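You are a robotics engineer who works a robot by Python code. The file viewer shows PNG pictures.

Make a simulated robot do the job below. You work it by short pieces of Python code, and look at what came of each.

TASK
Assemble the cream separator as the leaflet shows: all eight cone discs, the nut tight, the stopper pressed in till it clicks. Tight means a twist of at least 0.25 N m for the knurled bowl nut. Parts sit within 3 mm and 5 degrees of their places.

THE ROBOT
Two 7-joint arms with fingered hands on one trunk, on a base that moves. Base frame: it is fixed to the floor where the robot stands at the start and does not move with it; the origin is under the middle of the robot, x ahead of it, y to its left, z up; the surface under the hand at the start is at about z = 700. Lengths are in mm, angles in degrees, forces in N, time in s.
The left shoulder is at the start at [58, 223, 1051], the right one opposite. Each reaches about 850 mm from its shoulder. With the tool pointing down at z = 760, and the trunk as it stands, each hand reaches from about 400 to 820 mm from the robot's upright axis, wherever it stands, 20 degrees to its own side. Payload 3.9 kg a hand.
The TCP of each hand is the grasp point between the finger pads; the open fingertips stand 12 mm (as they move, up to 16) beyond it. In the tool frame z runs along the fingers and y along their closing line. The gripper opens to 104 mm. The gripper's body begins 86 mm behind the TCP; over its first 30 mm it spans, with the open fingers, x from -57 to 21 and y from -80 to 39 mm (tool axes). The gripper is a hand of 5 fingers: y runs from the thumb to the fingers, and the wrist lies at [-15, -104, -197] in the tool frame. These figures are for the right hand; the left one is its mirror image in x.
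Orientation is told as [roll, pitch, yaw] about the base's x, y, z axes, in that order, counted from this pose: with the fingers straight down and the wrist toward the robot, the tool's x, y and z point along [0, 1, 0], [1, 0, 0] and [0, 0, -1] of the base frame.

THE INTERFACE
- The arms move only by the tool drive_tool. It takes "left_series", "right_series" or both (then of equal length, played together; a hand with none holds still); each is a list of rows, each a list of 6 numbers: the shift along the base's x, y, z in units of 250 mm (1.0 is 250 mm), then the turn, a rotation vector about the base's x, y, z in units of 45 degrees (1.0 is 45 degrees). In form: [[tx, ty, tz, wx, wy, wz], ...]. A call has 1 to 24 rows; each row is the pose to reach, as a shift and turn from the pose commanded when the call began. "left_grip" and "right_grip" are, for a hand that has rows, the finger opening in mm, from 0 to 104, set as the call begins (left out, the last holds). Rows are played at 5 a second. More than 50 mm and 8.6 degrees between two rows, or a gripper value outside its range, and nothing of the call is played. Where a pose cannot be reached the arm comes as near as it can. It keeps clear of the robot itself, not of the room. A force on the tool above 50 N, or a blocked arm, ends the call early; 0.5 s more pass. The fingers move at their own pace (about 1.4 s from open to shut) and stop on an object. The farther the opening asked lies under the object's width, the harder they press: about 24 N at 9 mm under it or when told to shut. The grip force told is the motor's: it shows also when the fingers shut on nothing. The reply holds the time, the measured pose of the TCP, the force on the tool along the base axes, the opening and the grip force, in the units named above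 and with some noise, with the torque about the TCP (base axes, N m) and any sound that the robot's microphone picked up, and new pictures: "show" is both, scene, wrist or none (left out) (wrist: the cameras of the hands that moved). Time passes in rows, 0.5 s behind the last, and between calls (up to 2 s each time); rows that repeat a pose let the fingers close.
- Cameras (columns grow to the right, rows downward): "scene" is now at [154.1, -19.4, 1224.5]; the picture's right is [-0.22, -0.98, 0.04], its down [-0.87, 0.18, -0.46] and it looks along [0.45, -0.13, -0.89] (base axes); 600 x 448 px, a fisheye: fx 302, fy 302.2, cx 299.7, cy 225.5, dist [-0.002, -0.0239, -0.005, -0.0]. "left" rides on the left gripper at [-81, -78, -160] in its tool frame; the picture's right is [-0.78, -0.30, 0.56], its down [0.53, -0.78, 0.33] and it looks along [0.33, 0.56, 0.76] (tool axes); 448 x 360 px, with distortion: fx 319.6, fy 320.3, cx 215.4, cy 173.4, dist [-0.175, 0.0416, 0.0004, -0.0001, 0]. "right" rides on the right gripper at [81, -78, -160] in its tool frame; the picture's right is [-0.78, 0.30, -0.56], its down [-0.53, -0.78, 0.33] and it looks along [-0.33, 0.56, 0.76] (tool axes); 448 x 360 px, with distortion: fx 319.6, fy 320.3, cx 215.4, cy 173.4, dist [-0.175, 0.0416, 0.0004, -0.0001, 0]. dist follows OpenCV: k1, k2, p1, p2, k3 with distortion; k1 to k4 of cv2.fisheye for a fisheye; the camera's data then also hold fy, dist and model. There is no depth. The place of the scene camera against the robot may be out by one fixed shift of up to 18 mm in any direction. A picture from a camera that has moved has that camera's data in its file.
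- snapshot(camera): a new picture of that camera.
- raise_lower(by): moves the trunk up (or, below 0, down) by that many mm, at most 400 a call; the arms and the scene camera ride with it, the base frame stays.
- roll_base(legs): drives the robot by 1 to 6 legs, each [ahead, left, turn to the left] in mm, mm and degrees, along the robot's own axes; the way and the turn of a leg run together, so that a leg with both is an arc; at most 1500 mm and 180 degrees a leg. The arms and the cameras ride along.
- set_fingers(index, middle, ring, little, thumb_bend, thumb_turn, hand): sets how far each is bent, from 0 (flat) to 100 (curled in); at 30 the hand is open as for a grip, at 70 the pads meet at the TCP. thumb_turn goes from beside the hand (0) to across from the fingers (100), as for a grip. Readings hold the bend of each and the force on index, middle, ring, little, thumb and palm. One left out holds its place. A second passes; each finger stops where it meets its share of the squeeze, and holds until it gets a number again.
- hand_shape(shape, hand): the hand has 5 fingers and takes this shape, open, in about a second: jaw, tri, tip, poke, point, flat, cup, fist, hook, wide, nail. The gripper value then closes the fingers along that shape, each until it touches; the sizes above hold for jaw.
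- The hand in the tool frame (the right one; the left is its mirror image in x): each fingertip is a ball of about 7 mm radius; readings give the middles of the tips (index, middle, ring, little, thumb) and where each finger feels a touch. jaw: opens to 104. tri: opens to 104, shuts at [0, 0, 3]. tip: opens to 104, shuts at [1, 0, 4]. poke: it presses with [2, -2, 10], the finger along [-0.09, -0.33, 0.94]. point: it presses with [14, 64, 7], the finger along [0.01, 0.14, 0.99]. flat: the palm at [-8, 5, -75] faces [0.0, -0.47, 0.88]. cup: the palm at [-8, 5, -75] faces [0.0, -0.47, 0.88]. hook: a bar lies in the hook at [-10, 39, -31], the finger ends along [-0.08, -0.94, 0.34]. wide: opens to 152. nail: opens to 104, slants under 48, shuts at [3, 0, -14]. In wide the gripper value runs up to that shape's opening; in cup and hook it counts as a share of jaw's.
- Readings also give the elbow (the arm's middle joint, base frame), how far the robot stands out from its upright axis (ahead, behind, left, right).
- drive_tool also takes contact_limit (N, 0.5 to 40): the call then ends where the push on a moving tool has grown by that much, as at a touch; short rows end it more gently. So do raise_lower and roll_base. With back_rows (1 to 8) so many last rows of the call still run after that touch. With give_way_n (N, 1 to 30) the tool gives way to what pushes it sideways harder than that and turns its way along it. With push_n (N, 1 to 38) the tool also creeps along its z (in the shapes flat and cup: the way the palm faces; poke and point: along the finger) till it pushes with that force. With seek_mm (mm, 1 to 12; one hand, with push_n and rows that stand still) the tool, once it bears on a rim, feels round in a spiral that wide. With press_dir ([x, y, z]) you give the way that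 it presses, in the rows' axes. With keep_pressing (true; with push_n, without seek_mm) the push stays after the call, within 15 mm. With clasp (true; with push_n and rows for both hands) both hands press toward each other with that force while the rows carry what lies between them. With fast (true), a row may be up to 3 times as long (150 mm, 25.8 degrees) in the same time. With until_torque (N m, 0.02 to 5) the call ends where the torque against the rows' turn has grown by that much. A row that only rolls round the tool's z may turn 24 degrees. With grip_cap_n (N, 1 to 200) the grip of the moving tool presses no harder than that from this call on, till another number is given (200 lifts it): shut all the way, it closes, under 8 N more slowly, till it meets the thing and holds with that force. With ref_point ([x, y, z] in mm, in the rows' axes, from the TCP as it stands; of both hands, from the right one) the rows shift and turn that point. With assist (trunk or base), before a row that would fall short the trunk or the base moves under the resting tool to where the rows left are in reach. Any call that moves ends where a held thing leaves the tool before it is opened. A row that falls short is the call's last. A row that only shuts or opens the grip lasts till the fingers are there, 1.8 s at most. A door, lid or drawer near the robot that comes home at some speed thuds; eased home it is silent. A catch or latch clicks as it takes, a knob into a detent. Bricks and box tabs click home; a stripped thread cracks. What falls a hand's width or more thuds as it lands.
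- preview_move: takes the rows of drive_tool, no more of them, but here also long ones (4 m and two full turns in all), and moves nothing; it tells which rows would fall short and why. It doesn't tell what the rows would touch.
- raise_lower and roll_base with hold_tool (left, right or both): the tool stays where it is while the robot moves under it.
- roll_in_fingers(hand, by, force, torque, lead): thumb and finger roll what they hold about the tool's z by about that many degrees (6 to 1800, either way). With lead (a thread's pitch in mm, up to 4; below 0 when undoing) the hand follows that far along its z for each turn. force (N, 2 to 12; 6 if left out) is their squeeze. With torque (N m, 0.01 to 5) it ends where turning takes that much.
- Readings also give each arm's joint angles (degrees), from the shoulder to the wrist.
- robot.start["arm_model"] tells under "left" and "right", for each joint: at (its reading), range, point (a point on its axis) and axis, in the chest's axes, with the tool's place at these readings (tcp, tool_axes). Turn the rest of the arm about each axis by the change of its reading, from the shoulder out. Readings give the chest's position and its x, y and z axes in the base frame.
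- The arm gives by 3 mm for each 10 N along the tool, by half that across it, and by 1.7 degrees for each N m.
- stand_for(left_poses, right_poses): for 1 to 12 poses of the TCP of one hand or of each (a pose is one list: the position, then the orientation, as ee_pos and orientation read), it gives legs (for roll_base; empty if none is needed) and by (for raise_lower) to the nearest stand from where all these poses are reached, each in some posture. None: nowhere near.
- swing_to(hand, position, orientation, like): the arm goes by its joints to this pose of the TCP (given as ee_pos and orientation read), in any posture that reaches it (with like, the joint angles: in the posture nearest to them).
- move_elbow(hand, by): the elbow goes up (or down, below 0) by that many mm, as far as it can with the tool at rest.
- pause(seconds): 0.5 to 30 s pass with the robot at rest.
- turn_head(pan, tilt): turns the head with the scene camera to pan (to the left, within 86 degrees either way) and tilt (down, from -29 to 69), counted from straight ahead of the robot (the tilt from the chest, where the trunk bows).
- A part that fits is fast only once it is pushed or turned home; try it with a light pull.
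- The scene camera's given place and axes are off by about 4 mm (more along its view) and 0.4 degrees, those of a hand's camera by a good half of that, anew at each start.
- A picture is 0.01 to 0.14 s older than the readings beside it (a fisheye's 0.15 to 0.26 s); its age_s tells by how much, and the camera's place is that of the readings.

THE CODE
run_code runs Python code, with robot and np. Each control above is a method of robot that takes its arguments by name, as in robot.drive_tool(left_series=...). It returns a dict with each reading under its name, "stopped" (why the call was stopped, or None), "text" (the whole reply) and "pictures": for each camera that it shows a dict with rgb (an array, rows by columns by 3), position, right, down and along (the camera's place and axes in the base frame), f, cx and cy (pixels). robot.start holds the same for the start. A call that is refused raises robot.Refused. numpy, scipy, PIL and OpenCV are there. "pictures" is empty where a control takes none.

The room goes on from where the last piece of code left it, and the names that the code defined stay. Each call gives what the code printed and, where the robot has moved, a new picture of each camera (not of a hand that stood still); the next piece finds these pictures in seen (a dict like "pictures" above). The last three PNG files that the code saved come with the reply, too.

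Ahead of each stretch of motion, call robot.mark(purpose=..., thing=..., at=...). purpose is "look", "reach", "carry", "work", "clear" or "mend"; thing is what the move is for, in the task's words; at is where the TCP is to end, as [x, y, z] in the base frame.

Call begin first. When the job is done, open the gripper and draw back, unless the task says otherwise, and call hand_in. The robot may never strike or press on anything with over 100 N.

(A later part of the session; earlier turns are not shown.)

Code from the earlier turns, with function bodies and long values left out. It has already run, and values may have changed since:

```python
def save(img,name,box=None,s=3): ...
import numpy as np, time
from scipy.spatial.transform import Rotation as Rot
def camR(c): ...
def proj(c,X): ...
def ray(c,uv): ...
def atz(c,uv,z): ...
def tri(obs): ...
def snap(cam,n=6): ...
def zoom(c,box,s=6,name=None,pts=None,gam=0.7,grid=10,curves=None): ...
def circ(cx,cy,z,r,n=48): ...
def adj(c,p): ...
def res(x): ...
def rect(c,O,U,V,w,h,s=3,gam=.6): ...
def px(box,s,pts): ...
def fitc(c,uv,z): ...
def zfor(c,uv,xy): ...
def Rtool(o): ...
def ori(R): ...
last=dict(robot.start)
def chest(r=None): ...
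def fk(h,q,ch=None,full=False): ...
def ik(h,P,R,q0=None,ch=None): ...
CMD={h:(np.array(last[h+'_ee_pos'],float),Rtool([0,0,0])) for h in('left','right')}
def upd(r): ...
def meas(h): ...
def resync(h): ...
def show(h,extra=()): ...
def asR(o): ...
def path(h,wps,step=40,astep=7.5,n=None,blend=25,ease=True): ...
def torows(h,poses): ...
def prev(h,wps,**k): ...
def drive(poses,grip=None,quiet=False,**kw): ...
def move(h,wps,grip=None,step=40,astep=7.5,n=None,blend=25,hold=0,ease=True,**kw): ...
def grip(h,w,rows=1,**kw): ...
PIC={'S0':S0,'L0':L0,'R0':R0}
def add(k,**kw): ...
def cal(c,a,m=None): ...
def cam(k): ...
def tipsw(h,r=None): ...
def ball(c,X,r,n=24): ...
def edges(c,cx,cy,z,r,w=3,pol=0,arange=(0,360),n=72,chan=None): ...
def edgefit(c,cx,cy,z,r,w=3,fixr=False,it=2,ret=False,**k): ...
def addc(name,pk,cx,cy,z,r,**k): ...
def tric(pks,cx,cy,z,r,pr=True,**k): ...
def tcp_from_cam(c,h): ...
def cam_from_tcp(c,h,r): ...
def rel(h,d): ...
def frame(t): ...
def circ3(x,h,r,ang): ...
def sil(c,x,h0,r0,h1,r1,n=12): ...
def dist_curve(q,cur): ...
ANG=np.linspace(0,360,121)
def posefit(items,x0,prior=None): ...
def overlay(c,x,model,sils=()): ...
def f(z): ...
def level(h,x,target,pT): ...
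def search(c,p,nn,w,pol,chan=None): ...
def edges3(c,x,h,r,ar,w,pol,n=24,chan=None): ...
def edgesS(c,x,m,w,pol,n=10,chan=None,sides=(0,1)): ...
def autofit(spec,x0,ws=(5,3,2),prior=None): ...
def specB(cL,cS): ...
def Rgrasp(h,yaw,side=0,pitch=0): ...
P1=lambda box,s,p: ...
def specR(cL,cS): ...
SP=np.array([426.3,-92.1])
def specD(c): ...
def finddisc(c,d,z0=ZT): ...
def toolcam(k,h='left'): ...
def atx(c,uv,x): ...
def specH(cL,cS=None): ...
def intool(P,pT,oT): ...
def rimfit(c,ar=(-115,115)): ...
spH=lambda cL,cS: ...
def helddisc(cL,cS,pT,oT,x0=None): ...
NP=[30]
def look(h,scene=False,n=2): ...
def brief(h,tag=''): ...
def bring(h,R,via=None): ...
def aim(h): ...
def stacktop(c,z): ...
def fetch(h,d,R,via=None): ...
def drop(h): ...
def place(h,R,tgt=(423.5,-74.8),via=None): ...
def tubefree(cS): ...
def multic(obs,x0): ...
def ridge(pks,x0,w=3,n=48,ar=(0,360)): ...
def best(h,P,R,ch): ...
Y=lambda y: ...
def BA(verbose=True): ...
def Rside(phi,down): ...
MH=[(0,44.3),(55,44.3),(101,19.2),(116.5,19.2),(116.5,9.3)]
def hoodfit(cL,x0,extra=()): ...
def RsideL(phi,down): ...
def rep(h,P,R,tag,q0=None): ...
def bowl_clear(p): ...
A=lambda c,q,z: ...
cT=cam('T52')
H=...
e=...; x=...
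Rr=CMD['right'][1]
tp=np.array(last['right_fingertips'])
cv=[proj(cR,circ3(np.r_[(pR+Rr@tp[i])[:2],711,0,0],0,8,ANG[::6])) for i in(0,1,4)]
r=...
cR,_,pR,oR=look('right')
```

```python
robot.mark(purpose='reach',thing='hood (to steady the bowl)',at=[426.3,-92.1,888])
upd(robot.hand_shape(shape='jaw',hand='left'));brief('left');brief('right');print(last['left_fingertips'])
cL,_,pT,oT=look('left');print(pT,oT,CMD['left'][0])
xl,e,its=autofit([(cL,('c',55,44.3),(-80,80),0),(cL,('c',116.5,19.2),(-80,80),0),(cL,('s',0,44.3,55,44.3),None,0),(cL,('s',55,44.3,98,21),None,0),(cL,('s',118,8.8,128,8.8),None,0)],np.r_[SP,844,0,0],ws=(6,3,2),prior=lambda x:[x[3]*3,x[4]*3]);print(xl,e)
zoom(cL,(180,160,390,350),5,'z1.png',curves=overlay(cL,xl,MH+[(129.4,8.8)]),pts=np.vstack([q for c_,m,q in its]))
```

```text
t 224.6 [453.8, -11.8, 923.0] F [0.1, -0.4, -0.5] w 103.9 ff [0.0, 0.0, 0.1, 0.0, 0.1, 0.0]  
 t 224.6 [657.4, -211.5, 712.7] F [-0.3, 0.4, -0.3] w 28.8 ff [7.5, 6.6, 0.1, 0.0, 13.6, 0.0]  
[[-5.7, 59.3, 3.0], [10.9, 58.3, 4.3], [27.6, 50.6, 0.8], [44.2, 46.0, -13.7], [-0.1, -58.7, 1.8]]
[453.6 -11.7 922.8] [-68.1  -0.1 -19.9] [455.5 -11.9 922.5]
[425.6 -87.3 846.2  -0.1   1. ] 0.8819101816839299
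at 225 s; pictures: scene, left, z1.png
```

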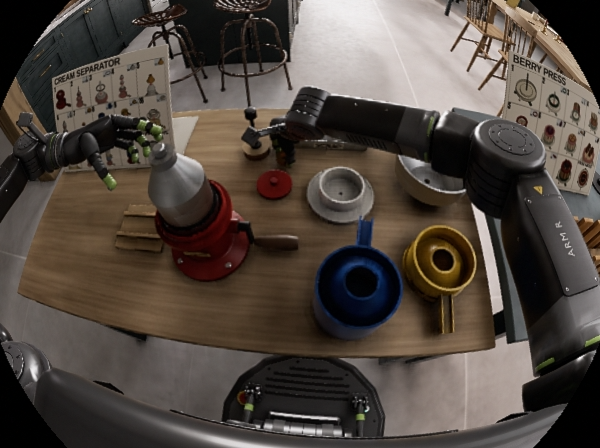

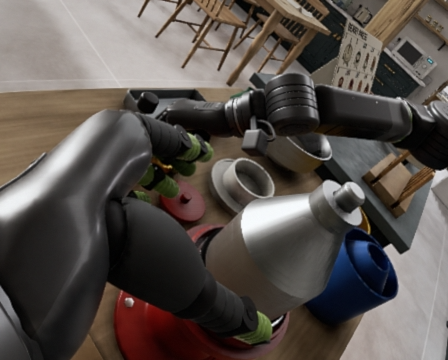

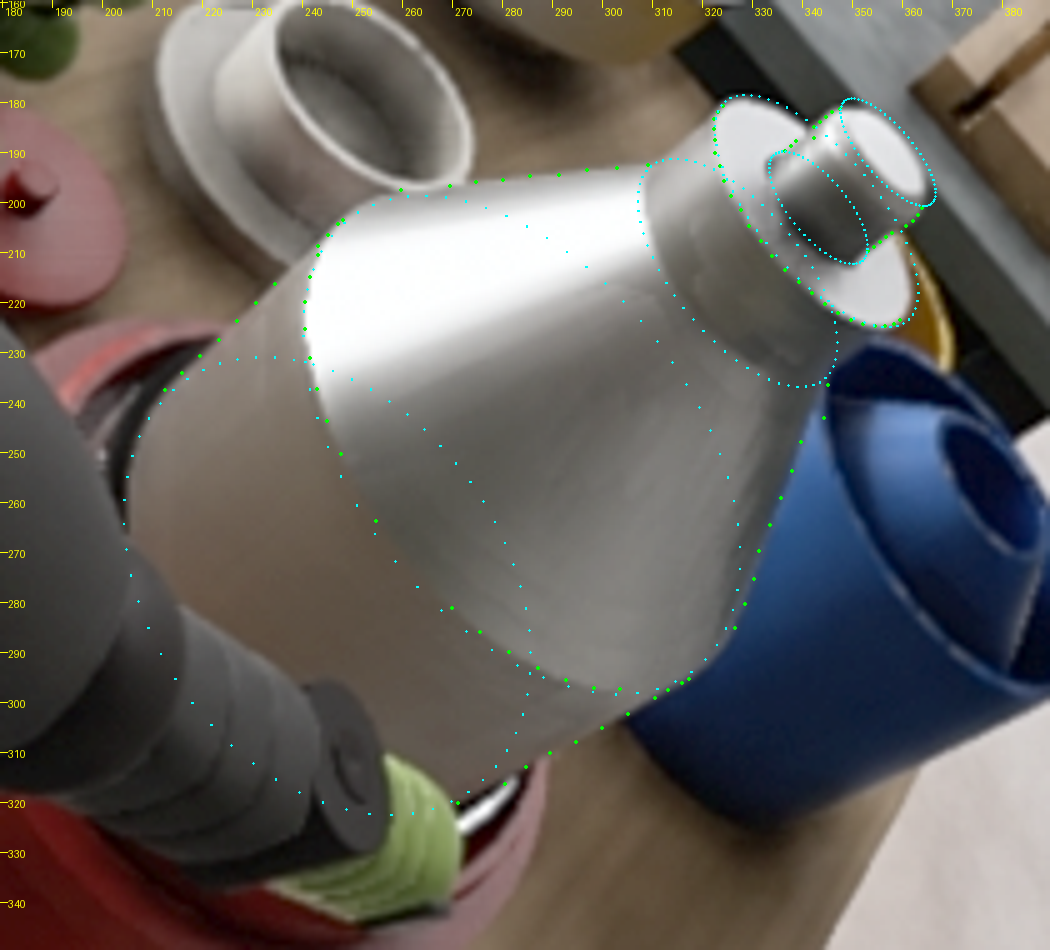

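```python
robot.mark(purpose='carry',thing='nut',at=[426.3,-92.1,975])
p0=CMD['right'][0]
wr=[(p0+[-2,-2,60],None),([635,-225,880],Y(34)),([520,-160,1015],Y(85)),([426.8,-93.5,1020],Y(128)),([426.8,-93.5,1004],Y(130))]
psr=path('right',wr,n=24,blend=30,step=34)
PHL=np.array([426.5,-91,888.])
psl=[CMD['left']]*10+path('left',[(PHL,None)],n=14)
r=robot.preview_move(left_series=torows('left',psl),right_series=torows('right',psr));print(r['text'][:700])
print([ (round(np.linalg.norm(b[0]-a[0])),round(np.degrees(Rot.from_matrix(b[1]@a[1].T).magnitude()))) for a,b in zip(psr[:-1],psr[1:])])
if 'every row is in reach' in r['text']:
    r=drive({'left':psl,'right':psr},quiet=True);brief('left');brief('right')
    print(last['left_fingertips'],last['right_joint angles'],last['right_touch'])
    cR,_,pR,oR=look('right');cL,_,pT,oT=look('left');print(pR,oR,pT)
    zoom(cR,(130,150,290,330),6,'z1.png',gam=0.6)
```

```text
every row is in reach
left fingertips at the last pose, as now bent (base frame): [[479.0, -115.0, 893.0], [480.0, -110.0, 877.0], [477.0, -99.0, 862.0], [480.0, -79.0, 853.0], [369.0, -72.0, 888.0]]
right fingertips at the last pose, as now bent (base frame): [[406.0, -84.0, 999.0], [420.0, -73.0, 999.0], [449.0, -82.0, 1067.0], [458.0, -76.0, 1072.0], [441.0, -113.0, 1000.0]]
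[(27, 0), (26, 0), (27, 1), (27, 1), (26, 1), (24, 2), (22, 6), (22, 6), (22, 6), (22, 6), (22, 6), (22, 6), (22, 6), (21, 6), (18, 6), (16, 6), (16, 6), (16, 6), (16, 6), (16, 6), (15, 6), (14, 6), (11, 2)]
 t 230.0 [425.4, -90.3, 887.9] F [0.2, -0.6, -1.1] w 103.8 ff [0.8, 0.0, 0.0, 0.1, 0.1, 0.1]  
 t 230.0 [426.5, -94.7, 1004.4] F [0.0, 0.8, -0.5] w 28.3 ff [7.3, 6.5, 0.1, 0.0, 12.7, 0.1]  
[[-5.7, 59.3, 3.0], [10.6, 59.3, 3.7], [27.7, 59.9, 0.0], [43.1, 55.7, -17.2], [0.5, -60.6, 1.7]] [118.0, -13.4, -84.3, 55.9, 134.9, -81.0, -57.9] [[7.5, 16.9, 3.5], [-6.7, 14.6, 3.2], None, None, [2.2, -19.4, 3.2]]
[ 426.9  -94.  1003.5] [  0.2   0.2 130.2] [424.1 -90.8 888.2]
at 230 s; pictures: scene, right, left, z1.png
```

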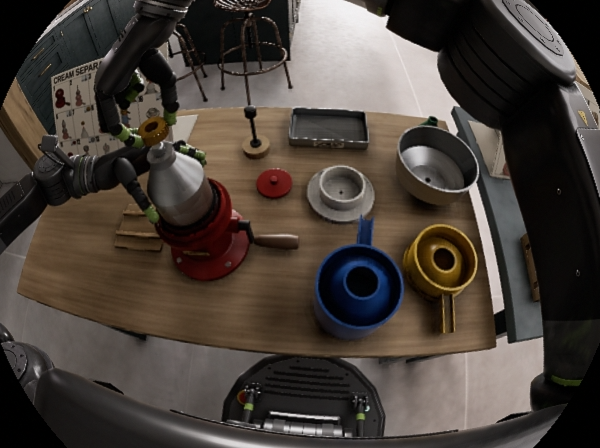

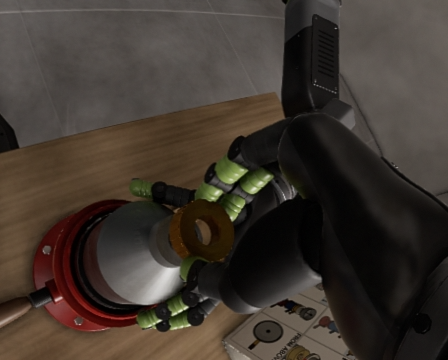

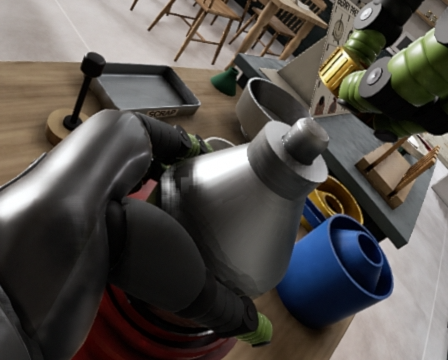

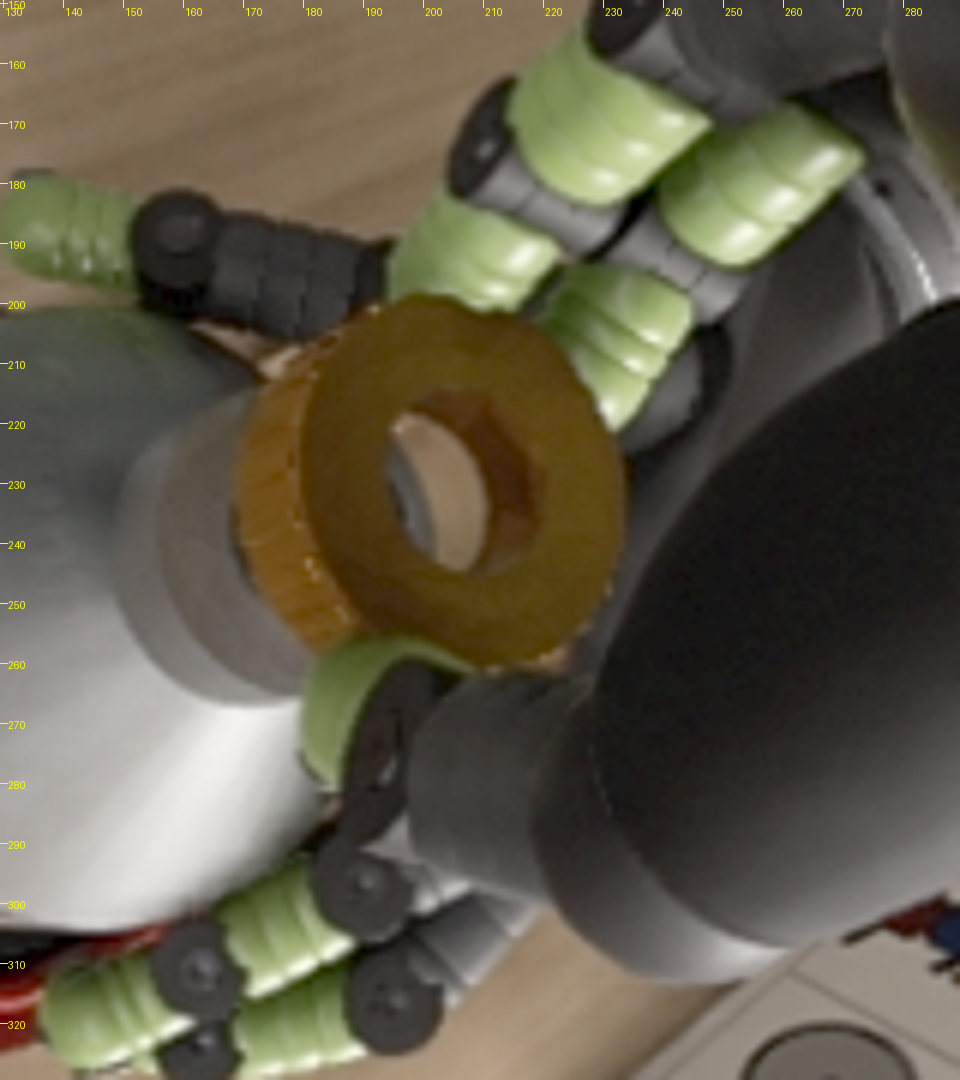

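```python
print(last['left_touch'],last['left_finger forces'])
robot.mark(purpose='work',thing='hood (steady it for the nut)',at=[426.3,-92.1,888])
r=grip('left',0,grip_cap_n=20,quiet=True);brief('left','grip');print(last['left_touch'],last['left_wrist_torque'],last['left_fingertips'])
cR,_,pR,oR=look('right');cL,_,pT,oT=look('left');PIC['T53']=snap('scene',3);cT=cam('T53');print(pR,oR,pT)
xn0=np.r_[pR[:2],pR[2]-12.3,0,0];MN=[(0,19.7),(12.3,19.7),(12.3,9.3)]
zoom(cR,(130,170,260,290),7,'z1.png',gam=0.5,curves=overlay(cR,xn0,MN)+overlay(cR,np.r_[SP,844,0,0],[(101,19.2),(116.5,19.2),(129.4,8.8)]))
zoom(cL,(240,20,400,200),6,'z2.png',gam=0.6,curves=overlay(cL,xn0,MN)+overlay(cL,np.r_[SP,844,0,0],[(101,19.2),(116.5,19.2),(129.4,8.8)]))
zoom(cT,(125,100,195,180),12,'z3.png',gam=0.6,curves=overlay(cT,xn0,MN)+overlay(cT,np.r_[SP,844,0,0],[(101,19.2),(116.5,19.2),(129.4,8.8)]))
```

```text
[[-6.1, 44.6, -14.8], None, None, None, None] [0.8, 0.0, 0.0, 0.1, 0.1, 0.1]
grip t 231.4 [425.0, -90.3, 887.9] F [1.2, -1.4, 0.5] w 85.8 ff [12.6, 5.1, 2.7, 0.0, 20.4, 0.0]  
[[-6.3, 45.1, -14.8], [10.9, 44.9, 4.0], [27.8, 44.7, -0.7], None, [-0.3, -43.2, -1.2]] [-0.04, -0.08, -0.06] [[-5.9, 50.9, 3.9], [11.3, 50.8, 3.6], [27.2, 50.2, 0.0], [41.8, 43.9, -13.0], [0.0, -47.6, 3.6]]
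[ 427.2  -93.9 1003.4] [  0.3   0.1 130.1] [424.2 -90.7 888.2]
at 231 s; pictures: scene, left, z1.png, z2.png, z3.png
```

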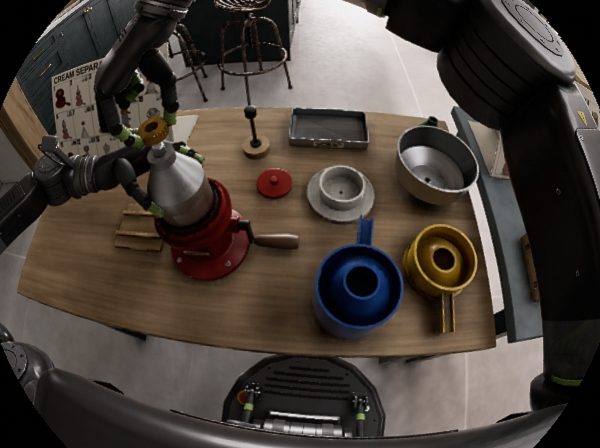

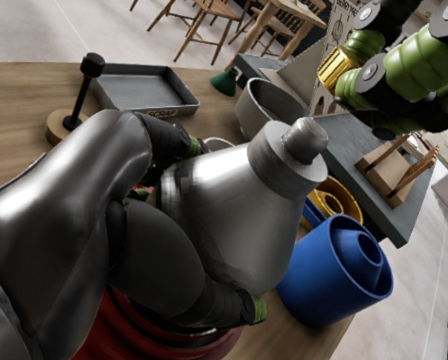

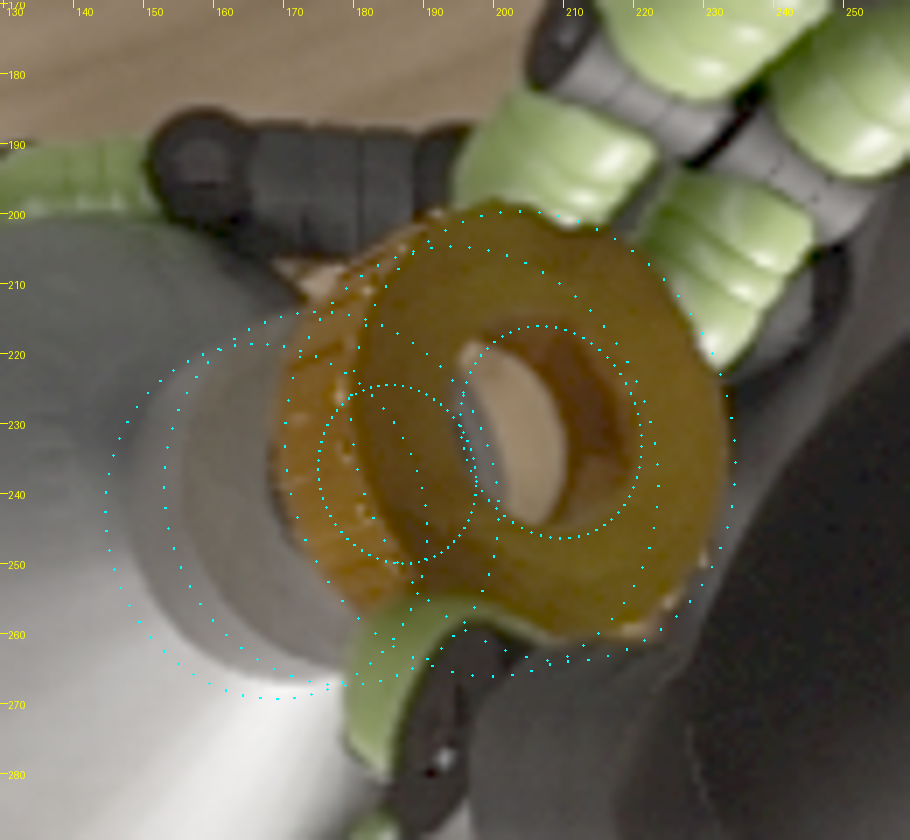

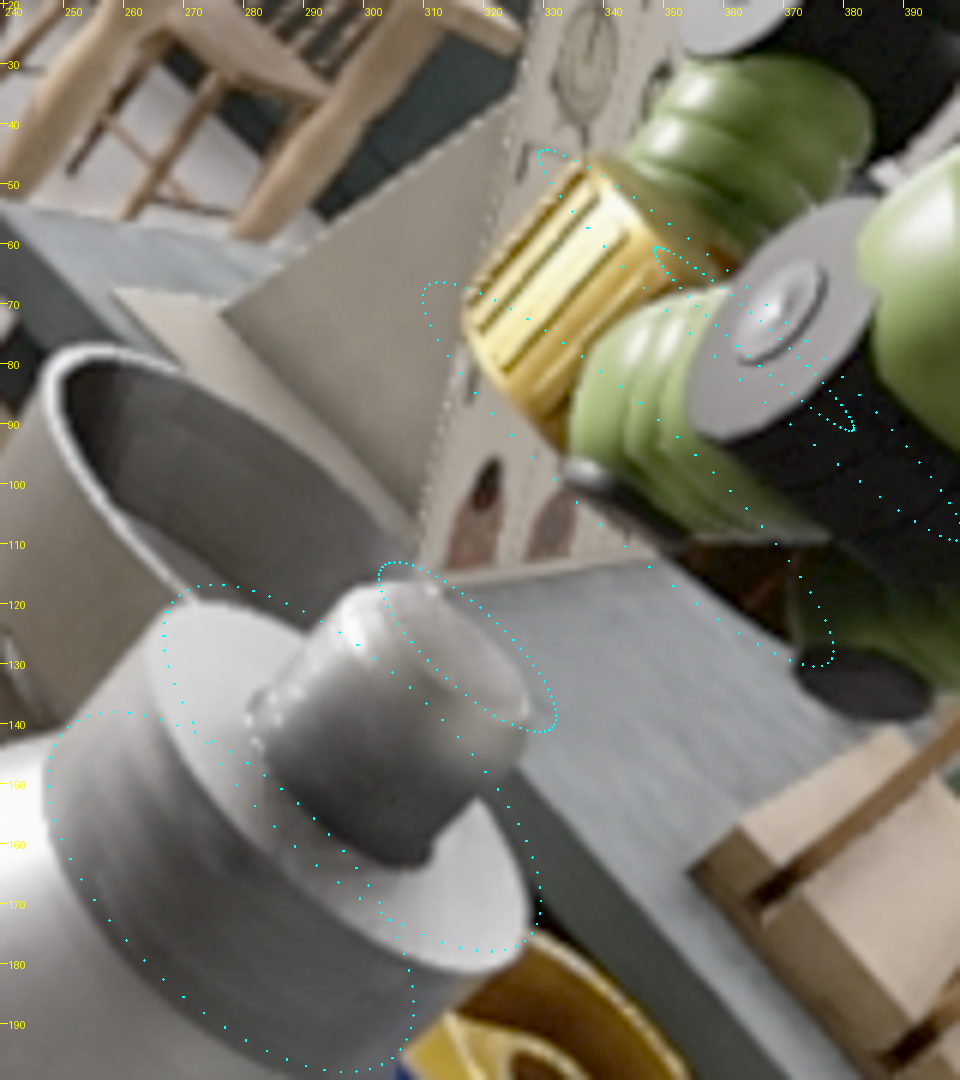

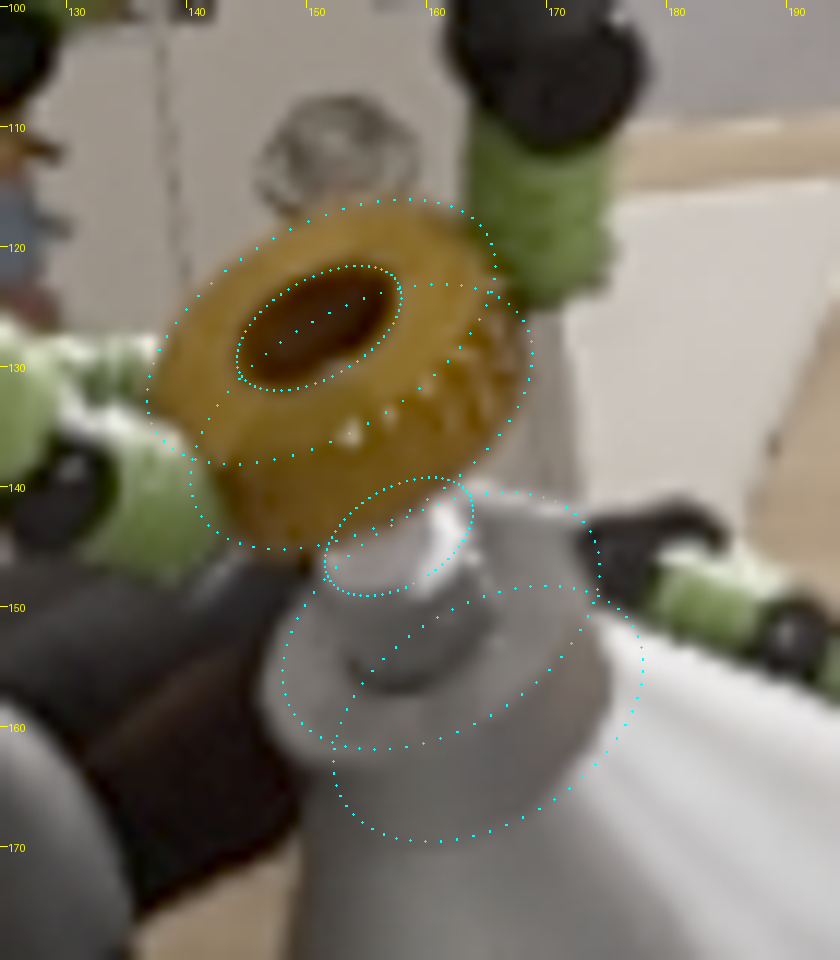

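```python
fixz=lambda z,k=20:(lambda x:[(x[2]-z)*k,x[3]*20,x[4]*20])
# right camera
nR,e1,i1=autofit([(cR,('c',101,19.2),(-60,70),0),(cR,('c',116.5,19.2),(-60,70),0)],np.r_[SP+[-0.5,1.5],844,0,0],ws=(3,2),prior=fixz(844));print('R neck',nR,e1)
uR,e2,i2=autofit([(cR,('c',12.3,9.3),(-180,180),0),(cR,('c',12.3,19.7),(-60,40),0),(cR,('c',0,19.7),(-60,40),0),(cR,('c',12.3,19.7),(130,190),0)],xn0,ws=(3,2),prior=lambda x:[(x[2]-xn0[2])*2,x[3]*.3,x[4]*.3]);print('R nut',uR,e2)
nT,e1,i3=autofit([(cT,('c',101,19.2),(-70,70),0),(cT,('c',116.5,19.2),(-110,-30),0),(cT,('c',55,44.3),(-70,70),0)],np.r_[SP+[-2,1.5],844,0,0],ws=(4,2),prior=fixz(844));print('T neck',nT,e1)
uT,e2,i4=autofit([(cT,('c',12.3,9.3),(-180,180),0),(cT,('c',12.3,19.7),(130,230),0),(cT,('c',0,19.7),(-50,60),0)],xn0,ws=(3,2),prior=lambda x:[(x[2]-xn0[2])*2,x[3]*.3,x[4]*.3]);print('T nut',uT,e2)
nL,e1,i5=autofit([(cL,('c',116.5,19.2),(-120,120),0),(cL,('s',102,19.2,116,19.2),None,0),(cL,('s',118,8.8,127,8.8),None,0)],np.r_[SP+[0,2],843,0,0],ws=(5,3,2),prior=fixz(844,1));print('L neck',nL,e1)
uL,e2=posefit([(cL,('s',0,19.7,12.3,19.7),[(317.5,70),(327,58),(336,47.5)]),(cL,('c',0,19.7),[(317,75),(322,83),(328,89.5),(333,94)]),(cL,('c',12.3,19.7),[(339,45.5),(344,49)])],xn0,prior=lambda x:[(x[1]+92)*1,x[3]*.3,x[4]*.3]);print('L nut',uL,e2)
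zoom(cR,(130,170,260,290),7,'z1.png',gam=0.5,curves=overlay(cR,uR,MN)+overlay(cR,nR,[(101,19.2),(116.5,19.2),(129.4,8.8)]))
zoom(cL,(240,20,400,200),6,'z2.png',gam=0.6,curves=overlay(cL,uL,MN)+overlay(cL,nL,[(101,19.2),(116.5,19.2),(129.4,8.8)]))
zoom(cT,(125,100,195,180),12,'z3.png',gam=0.6,curves=overlay(cT,uT,MN)+overlay(cT,nT,[(101,19.2),(116.5,19.2),(129.4,8.8)]))
print(CMD['right'][0],last['right_ee_pos'])
```

```text
R neck [425.9 -89.7 844.    0.   -0. ] 0.5345689709987136
R nut [426.3 -94.7 991.3   0.1   2.4] 0.6992897769405384
T neck [424.4 -90.  844.   -0.    0. ] 0.2845008671148744
T nut [427.3 -93.8 991.2  -2.2  -0.2] 0.4159664021821969
L neck [425.9 -90.3 842.8   0.    0. ] 0.5221408858038605
L nut [423.3 -91.9 993.2   1.1   0.3] 0.4426590989870233
[ 426.8  -93.5 1004. ] [426.8, -94.6, 1004.4]
at 231 s; pictures: z1.png, z2.png, z3.png
```

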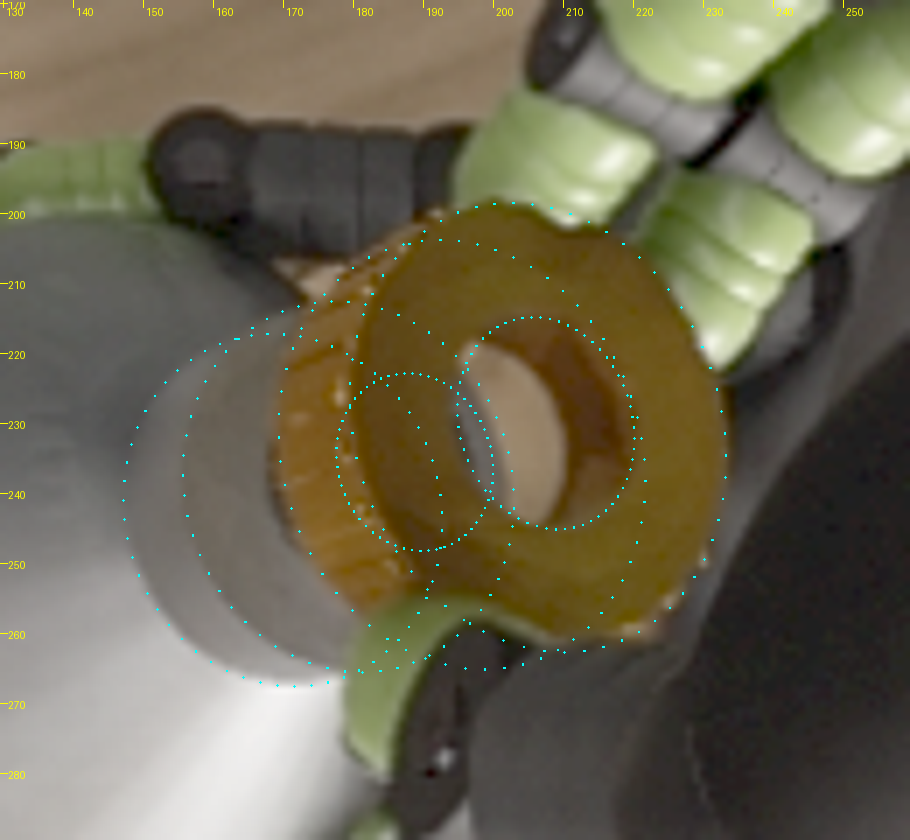

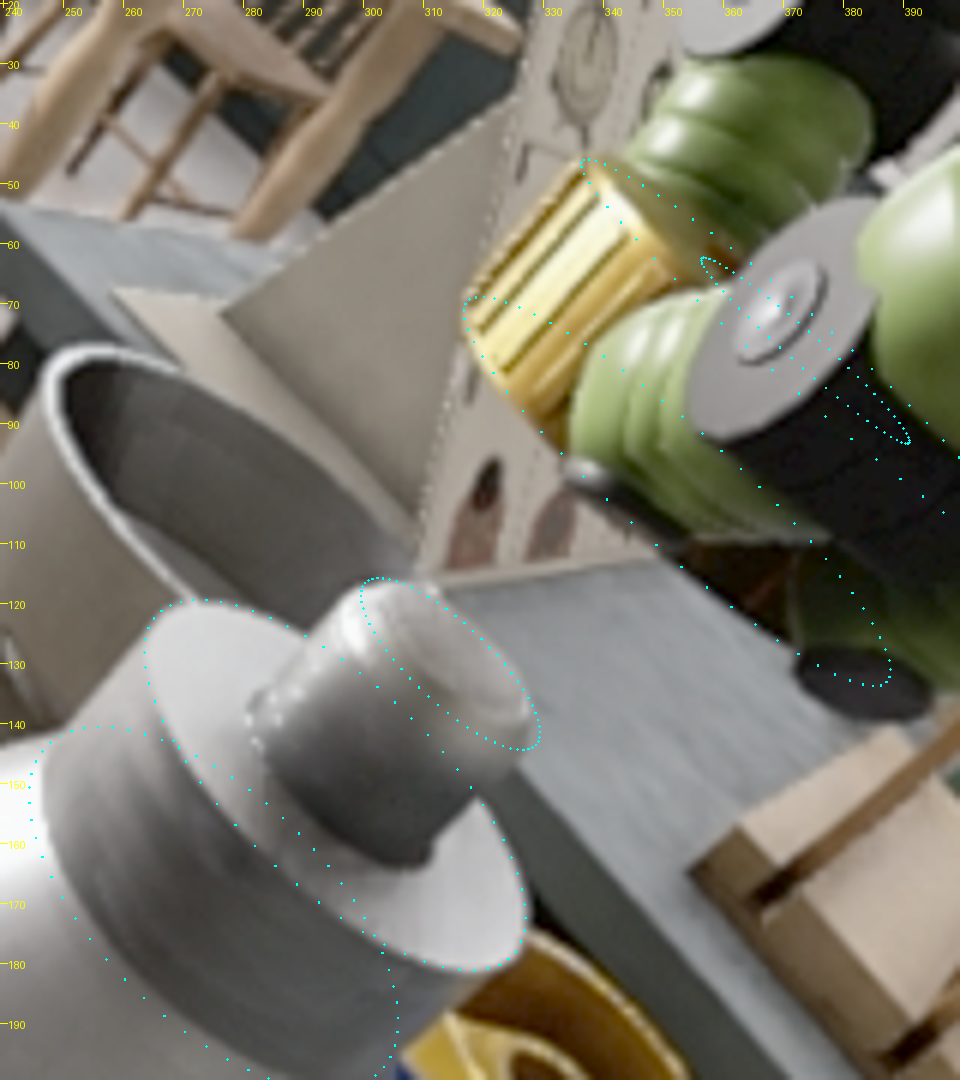

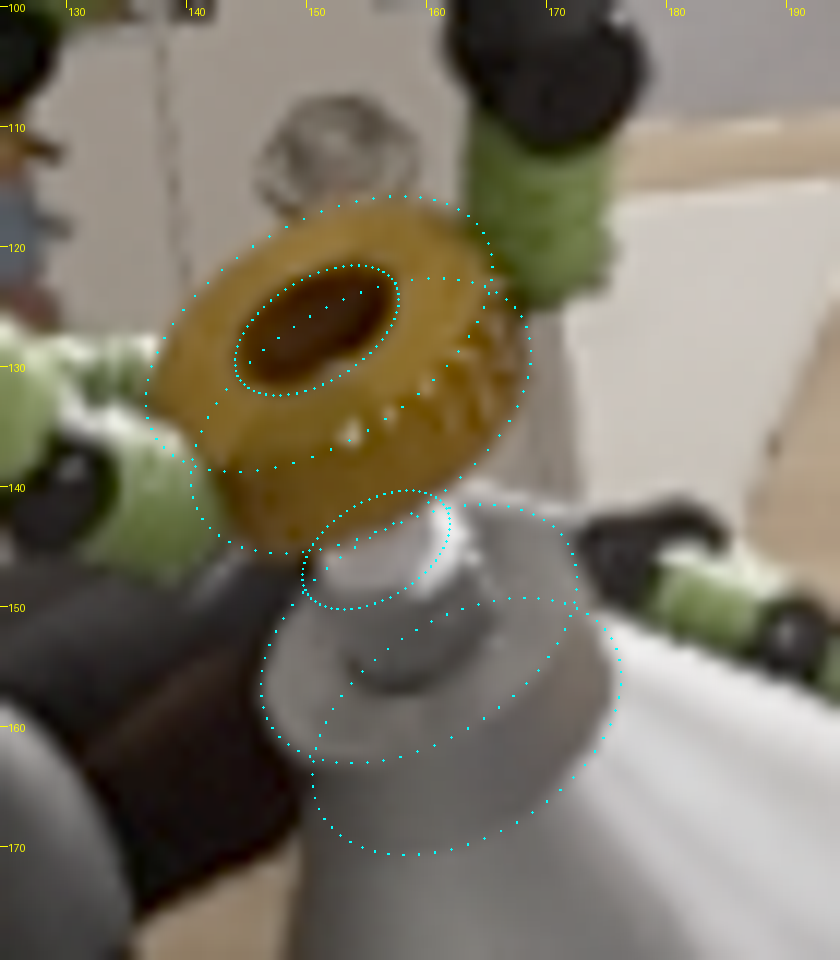

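```python
robot.mark(purpose='carry',thing='nut',at=[427,-88,980])
p=CMD['right'][0]
r=move('right',[(p+[0.3,6.0,-8],None),(p+[0.3,6.0,-15],None)],n=3,ease=False,quiet=True);brief('right')
def nutmeas(n0=None):
    global cR,cL,cT,pR,oR,nR,uR,nT,uT,nL,uL
    cR,_,pR,oR=look('right');cL,_,pT,oT=look('left');k='T%d'%NP[0];PIC[k]=snap('scene',3);cT=cam(k)
    xn0=np.r_[pR[:2]+[-0.9,-0.8],pR[2]-12.3,0,0]
    zoom(cR,(130,170,260,290),7,'z1.png',gam=0.5,curves=overlay(cR,xn0,MN)+overlay(cR,nR,[(101,19.2),(116.5,19.2),(129.4,8.8)]))
    zoom(cL,(240,50,400,210),6,'z2.png',gam=0.6,curves=overlay(cL,nL,[(101,19.2),(116.5,19.2),(129.4,8.8)])+overlay(cL,np.r_[nL[:2],xn0[2]+2,0,0],MN))
    zoom(cT,(125,100,195,180),12,'z3.png',gam=0.6,curves=overlay(cT,nT,[(101,19.2),(116.5,19.2),(129.4,8.8)])+overlay(cT,np.r_[nT[:2],xn0[2]+2,0,0],MN))
    print(pR,oR,CMD['right'][0])
nutmeas()
```

```text
t 232.5 [424.8, -88.6, 987.3] F [0.1, -0.2, -0.1] w 28.0 ff [8.1, 5.5, 0.0, 0.0, 13.3, 0.0]  
[425.7 -87.4 986.5] [  0.3   0.1 130.1] [427.1 -87.5 989. ]
at 233 s; pictures: scene, right, z1.png, z2.png, z3.png
```

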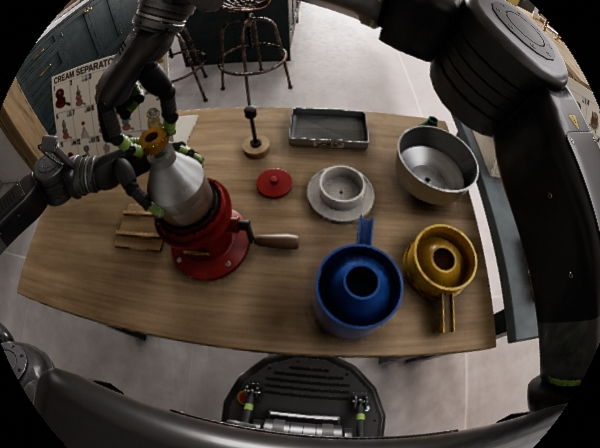

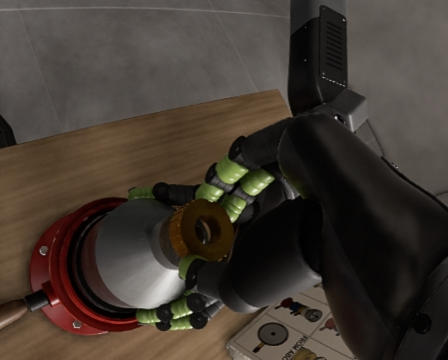

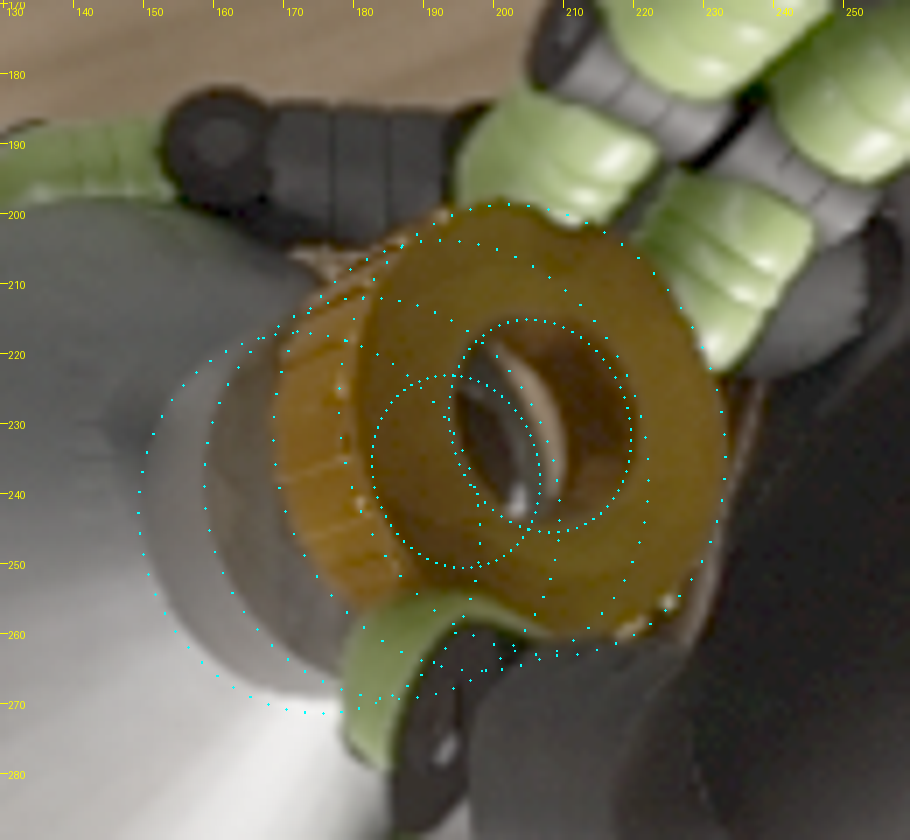

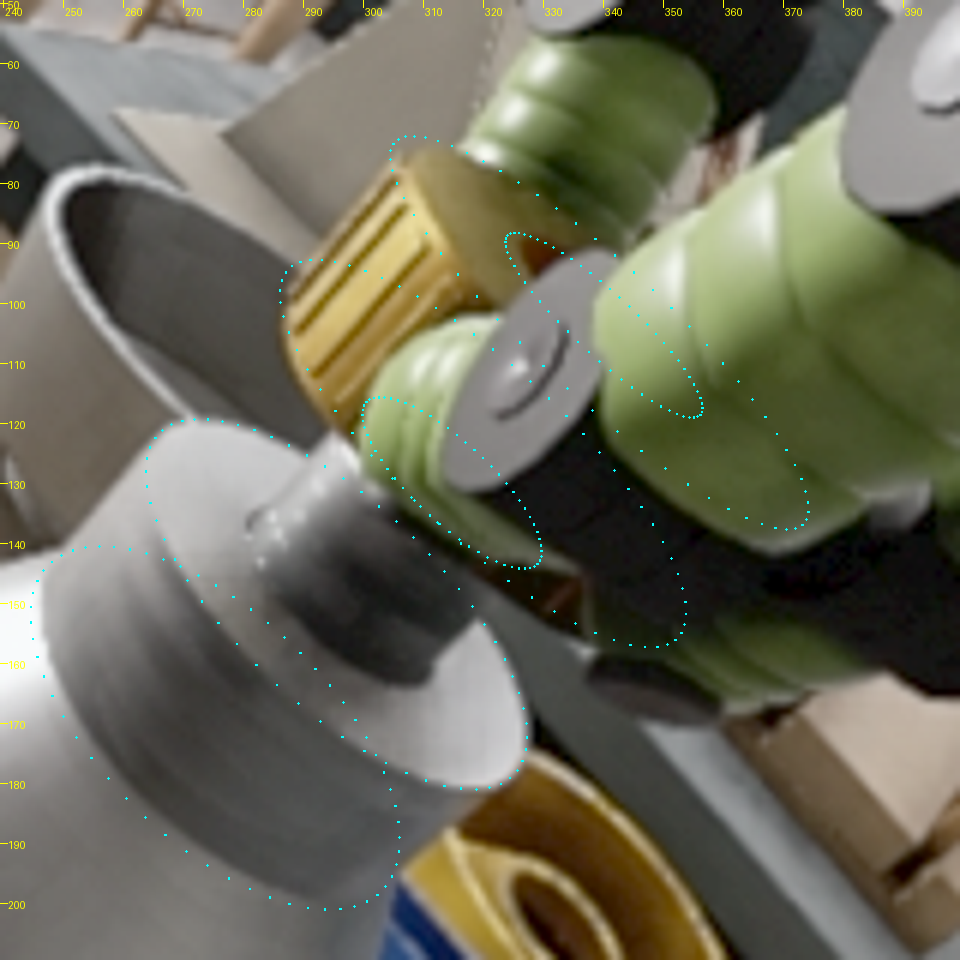

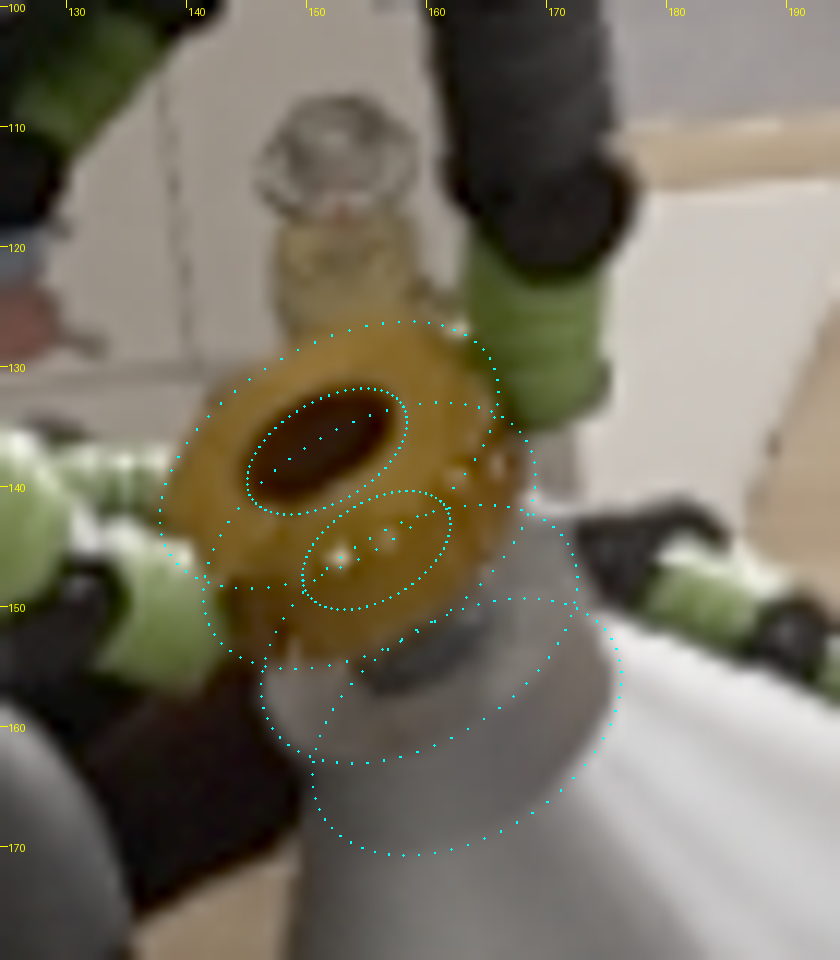

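```python
p=CMD['right'][0]
r=move('right',[(p+[0.6,-0.2,-3],None),(p+[0.6,-0.2,-16],None)],n=6,ease=False,contact_limit=3,quiet=True);brief('right');brief('left')
print(last['right_wrist_torque'],last['right_orientation'])
nutmeas()
```

```text
t 233.9 [425.4, -89.6, 981.2] F [-0.2, -1.1, -0.6] w 28.0 ff [7.6, 5.6, 0.0, 0.1, 13.1, 0.1] stopped in row 4 (right hand): the force on the tool changed by as much as was asked; the commanded pose now lies on the row's line, as far along as the tool got 
 t 233.9 [425.1, -90.2, 887.8] F [-1.0, 0.3, 1.4] w 84.8 ff [12.4, 5.6, 2.9, 0.1, 21.2, 0.0] stopped in row 4 (right hand): the force on the tool changed by as much as was asked; the commanded pose now lies on the row's line, as far along as the tool got 
[0.02, 0.01, 0.01] [0.3, 0.4, 130.0]
[426.8 -86.9 980.8] [  0.3   0.1 130.1] [425.4 -89.6 981.2]
at 234 s; pictures: scene, right, z1.png, z2.png, z3.png
```

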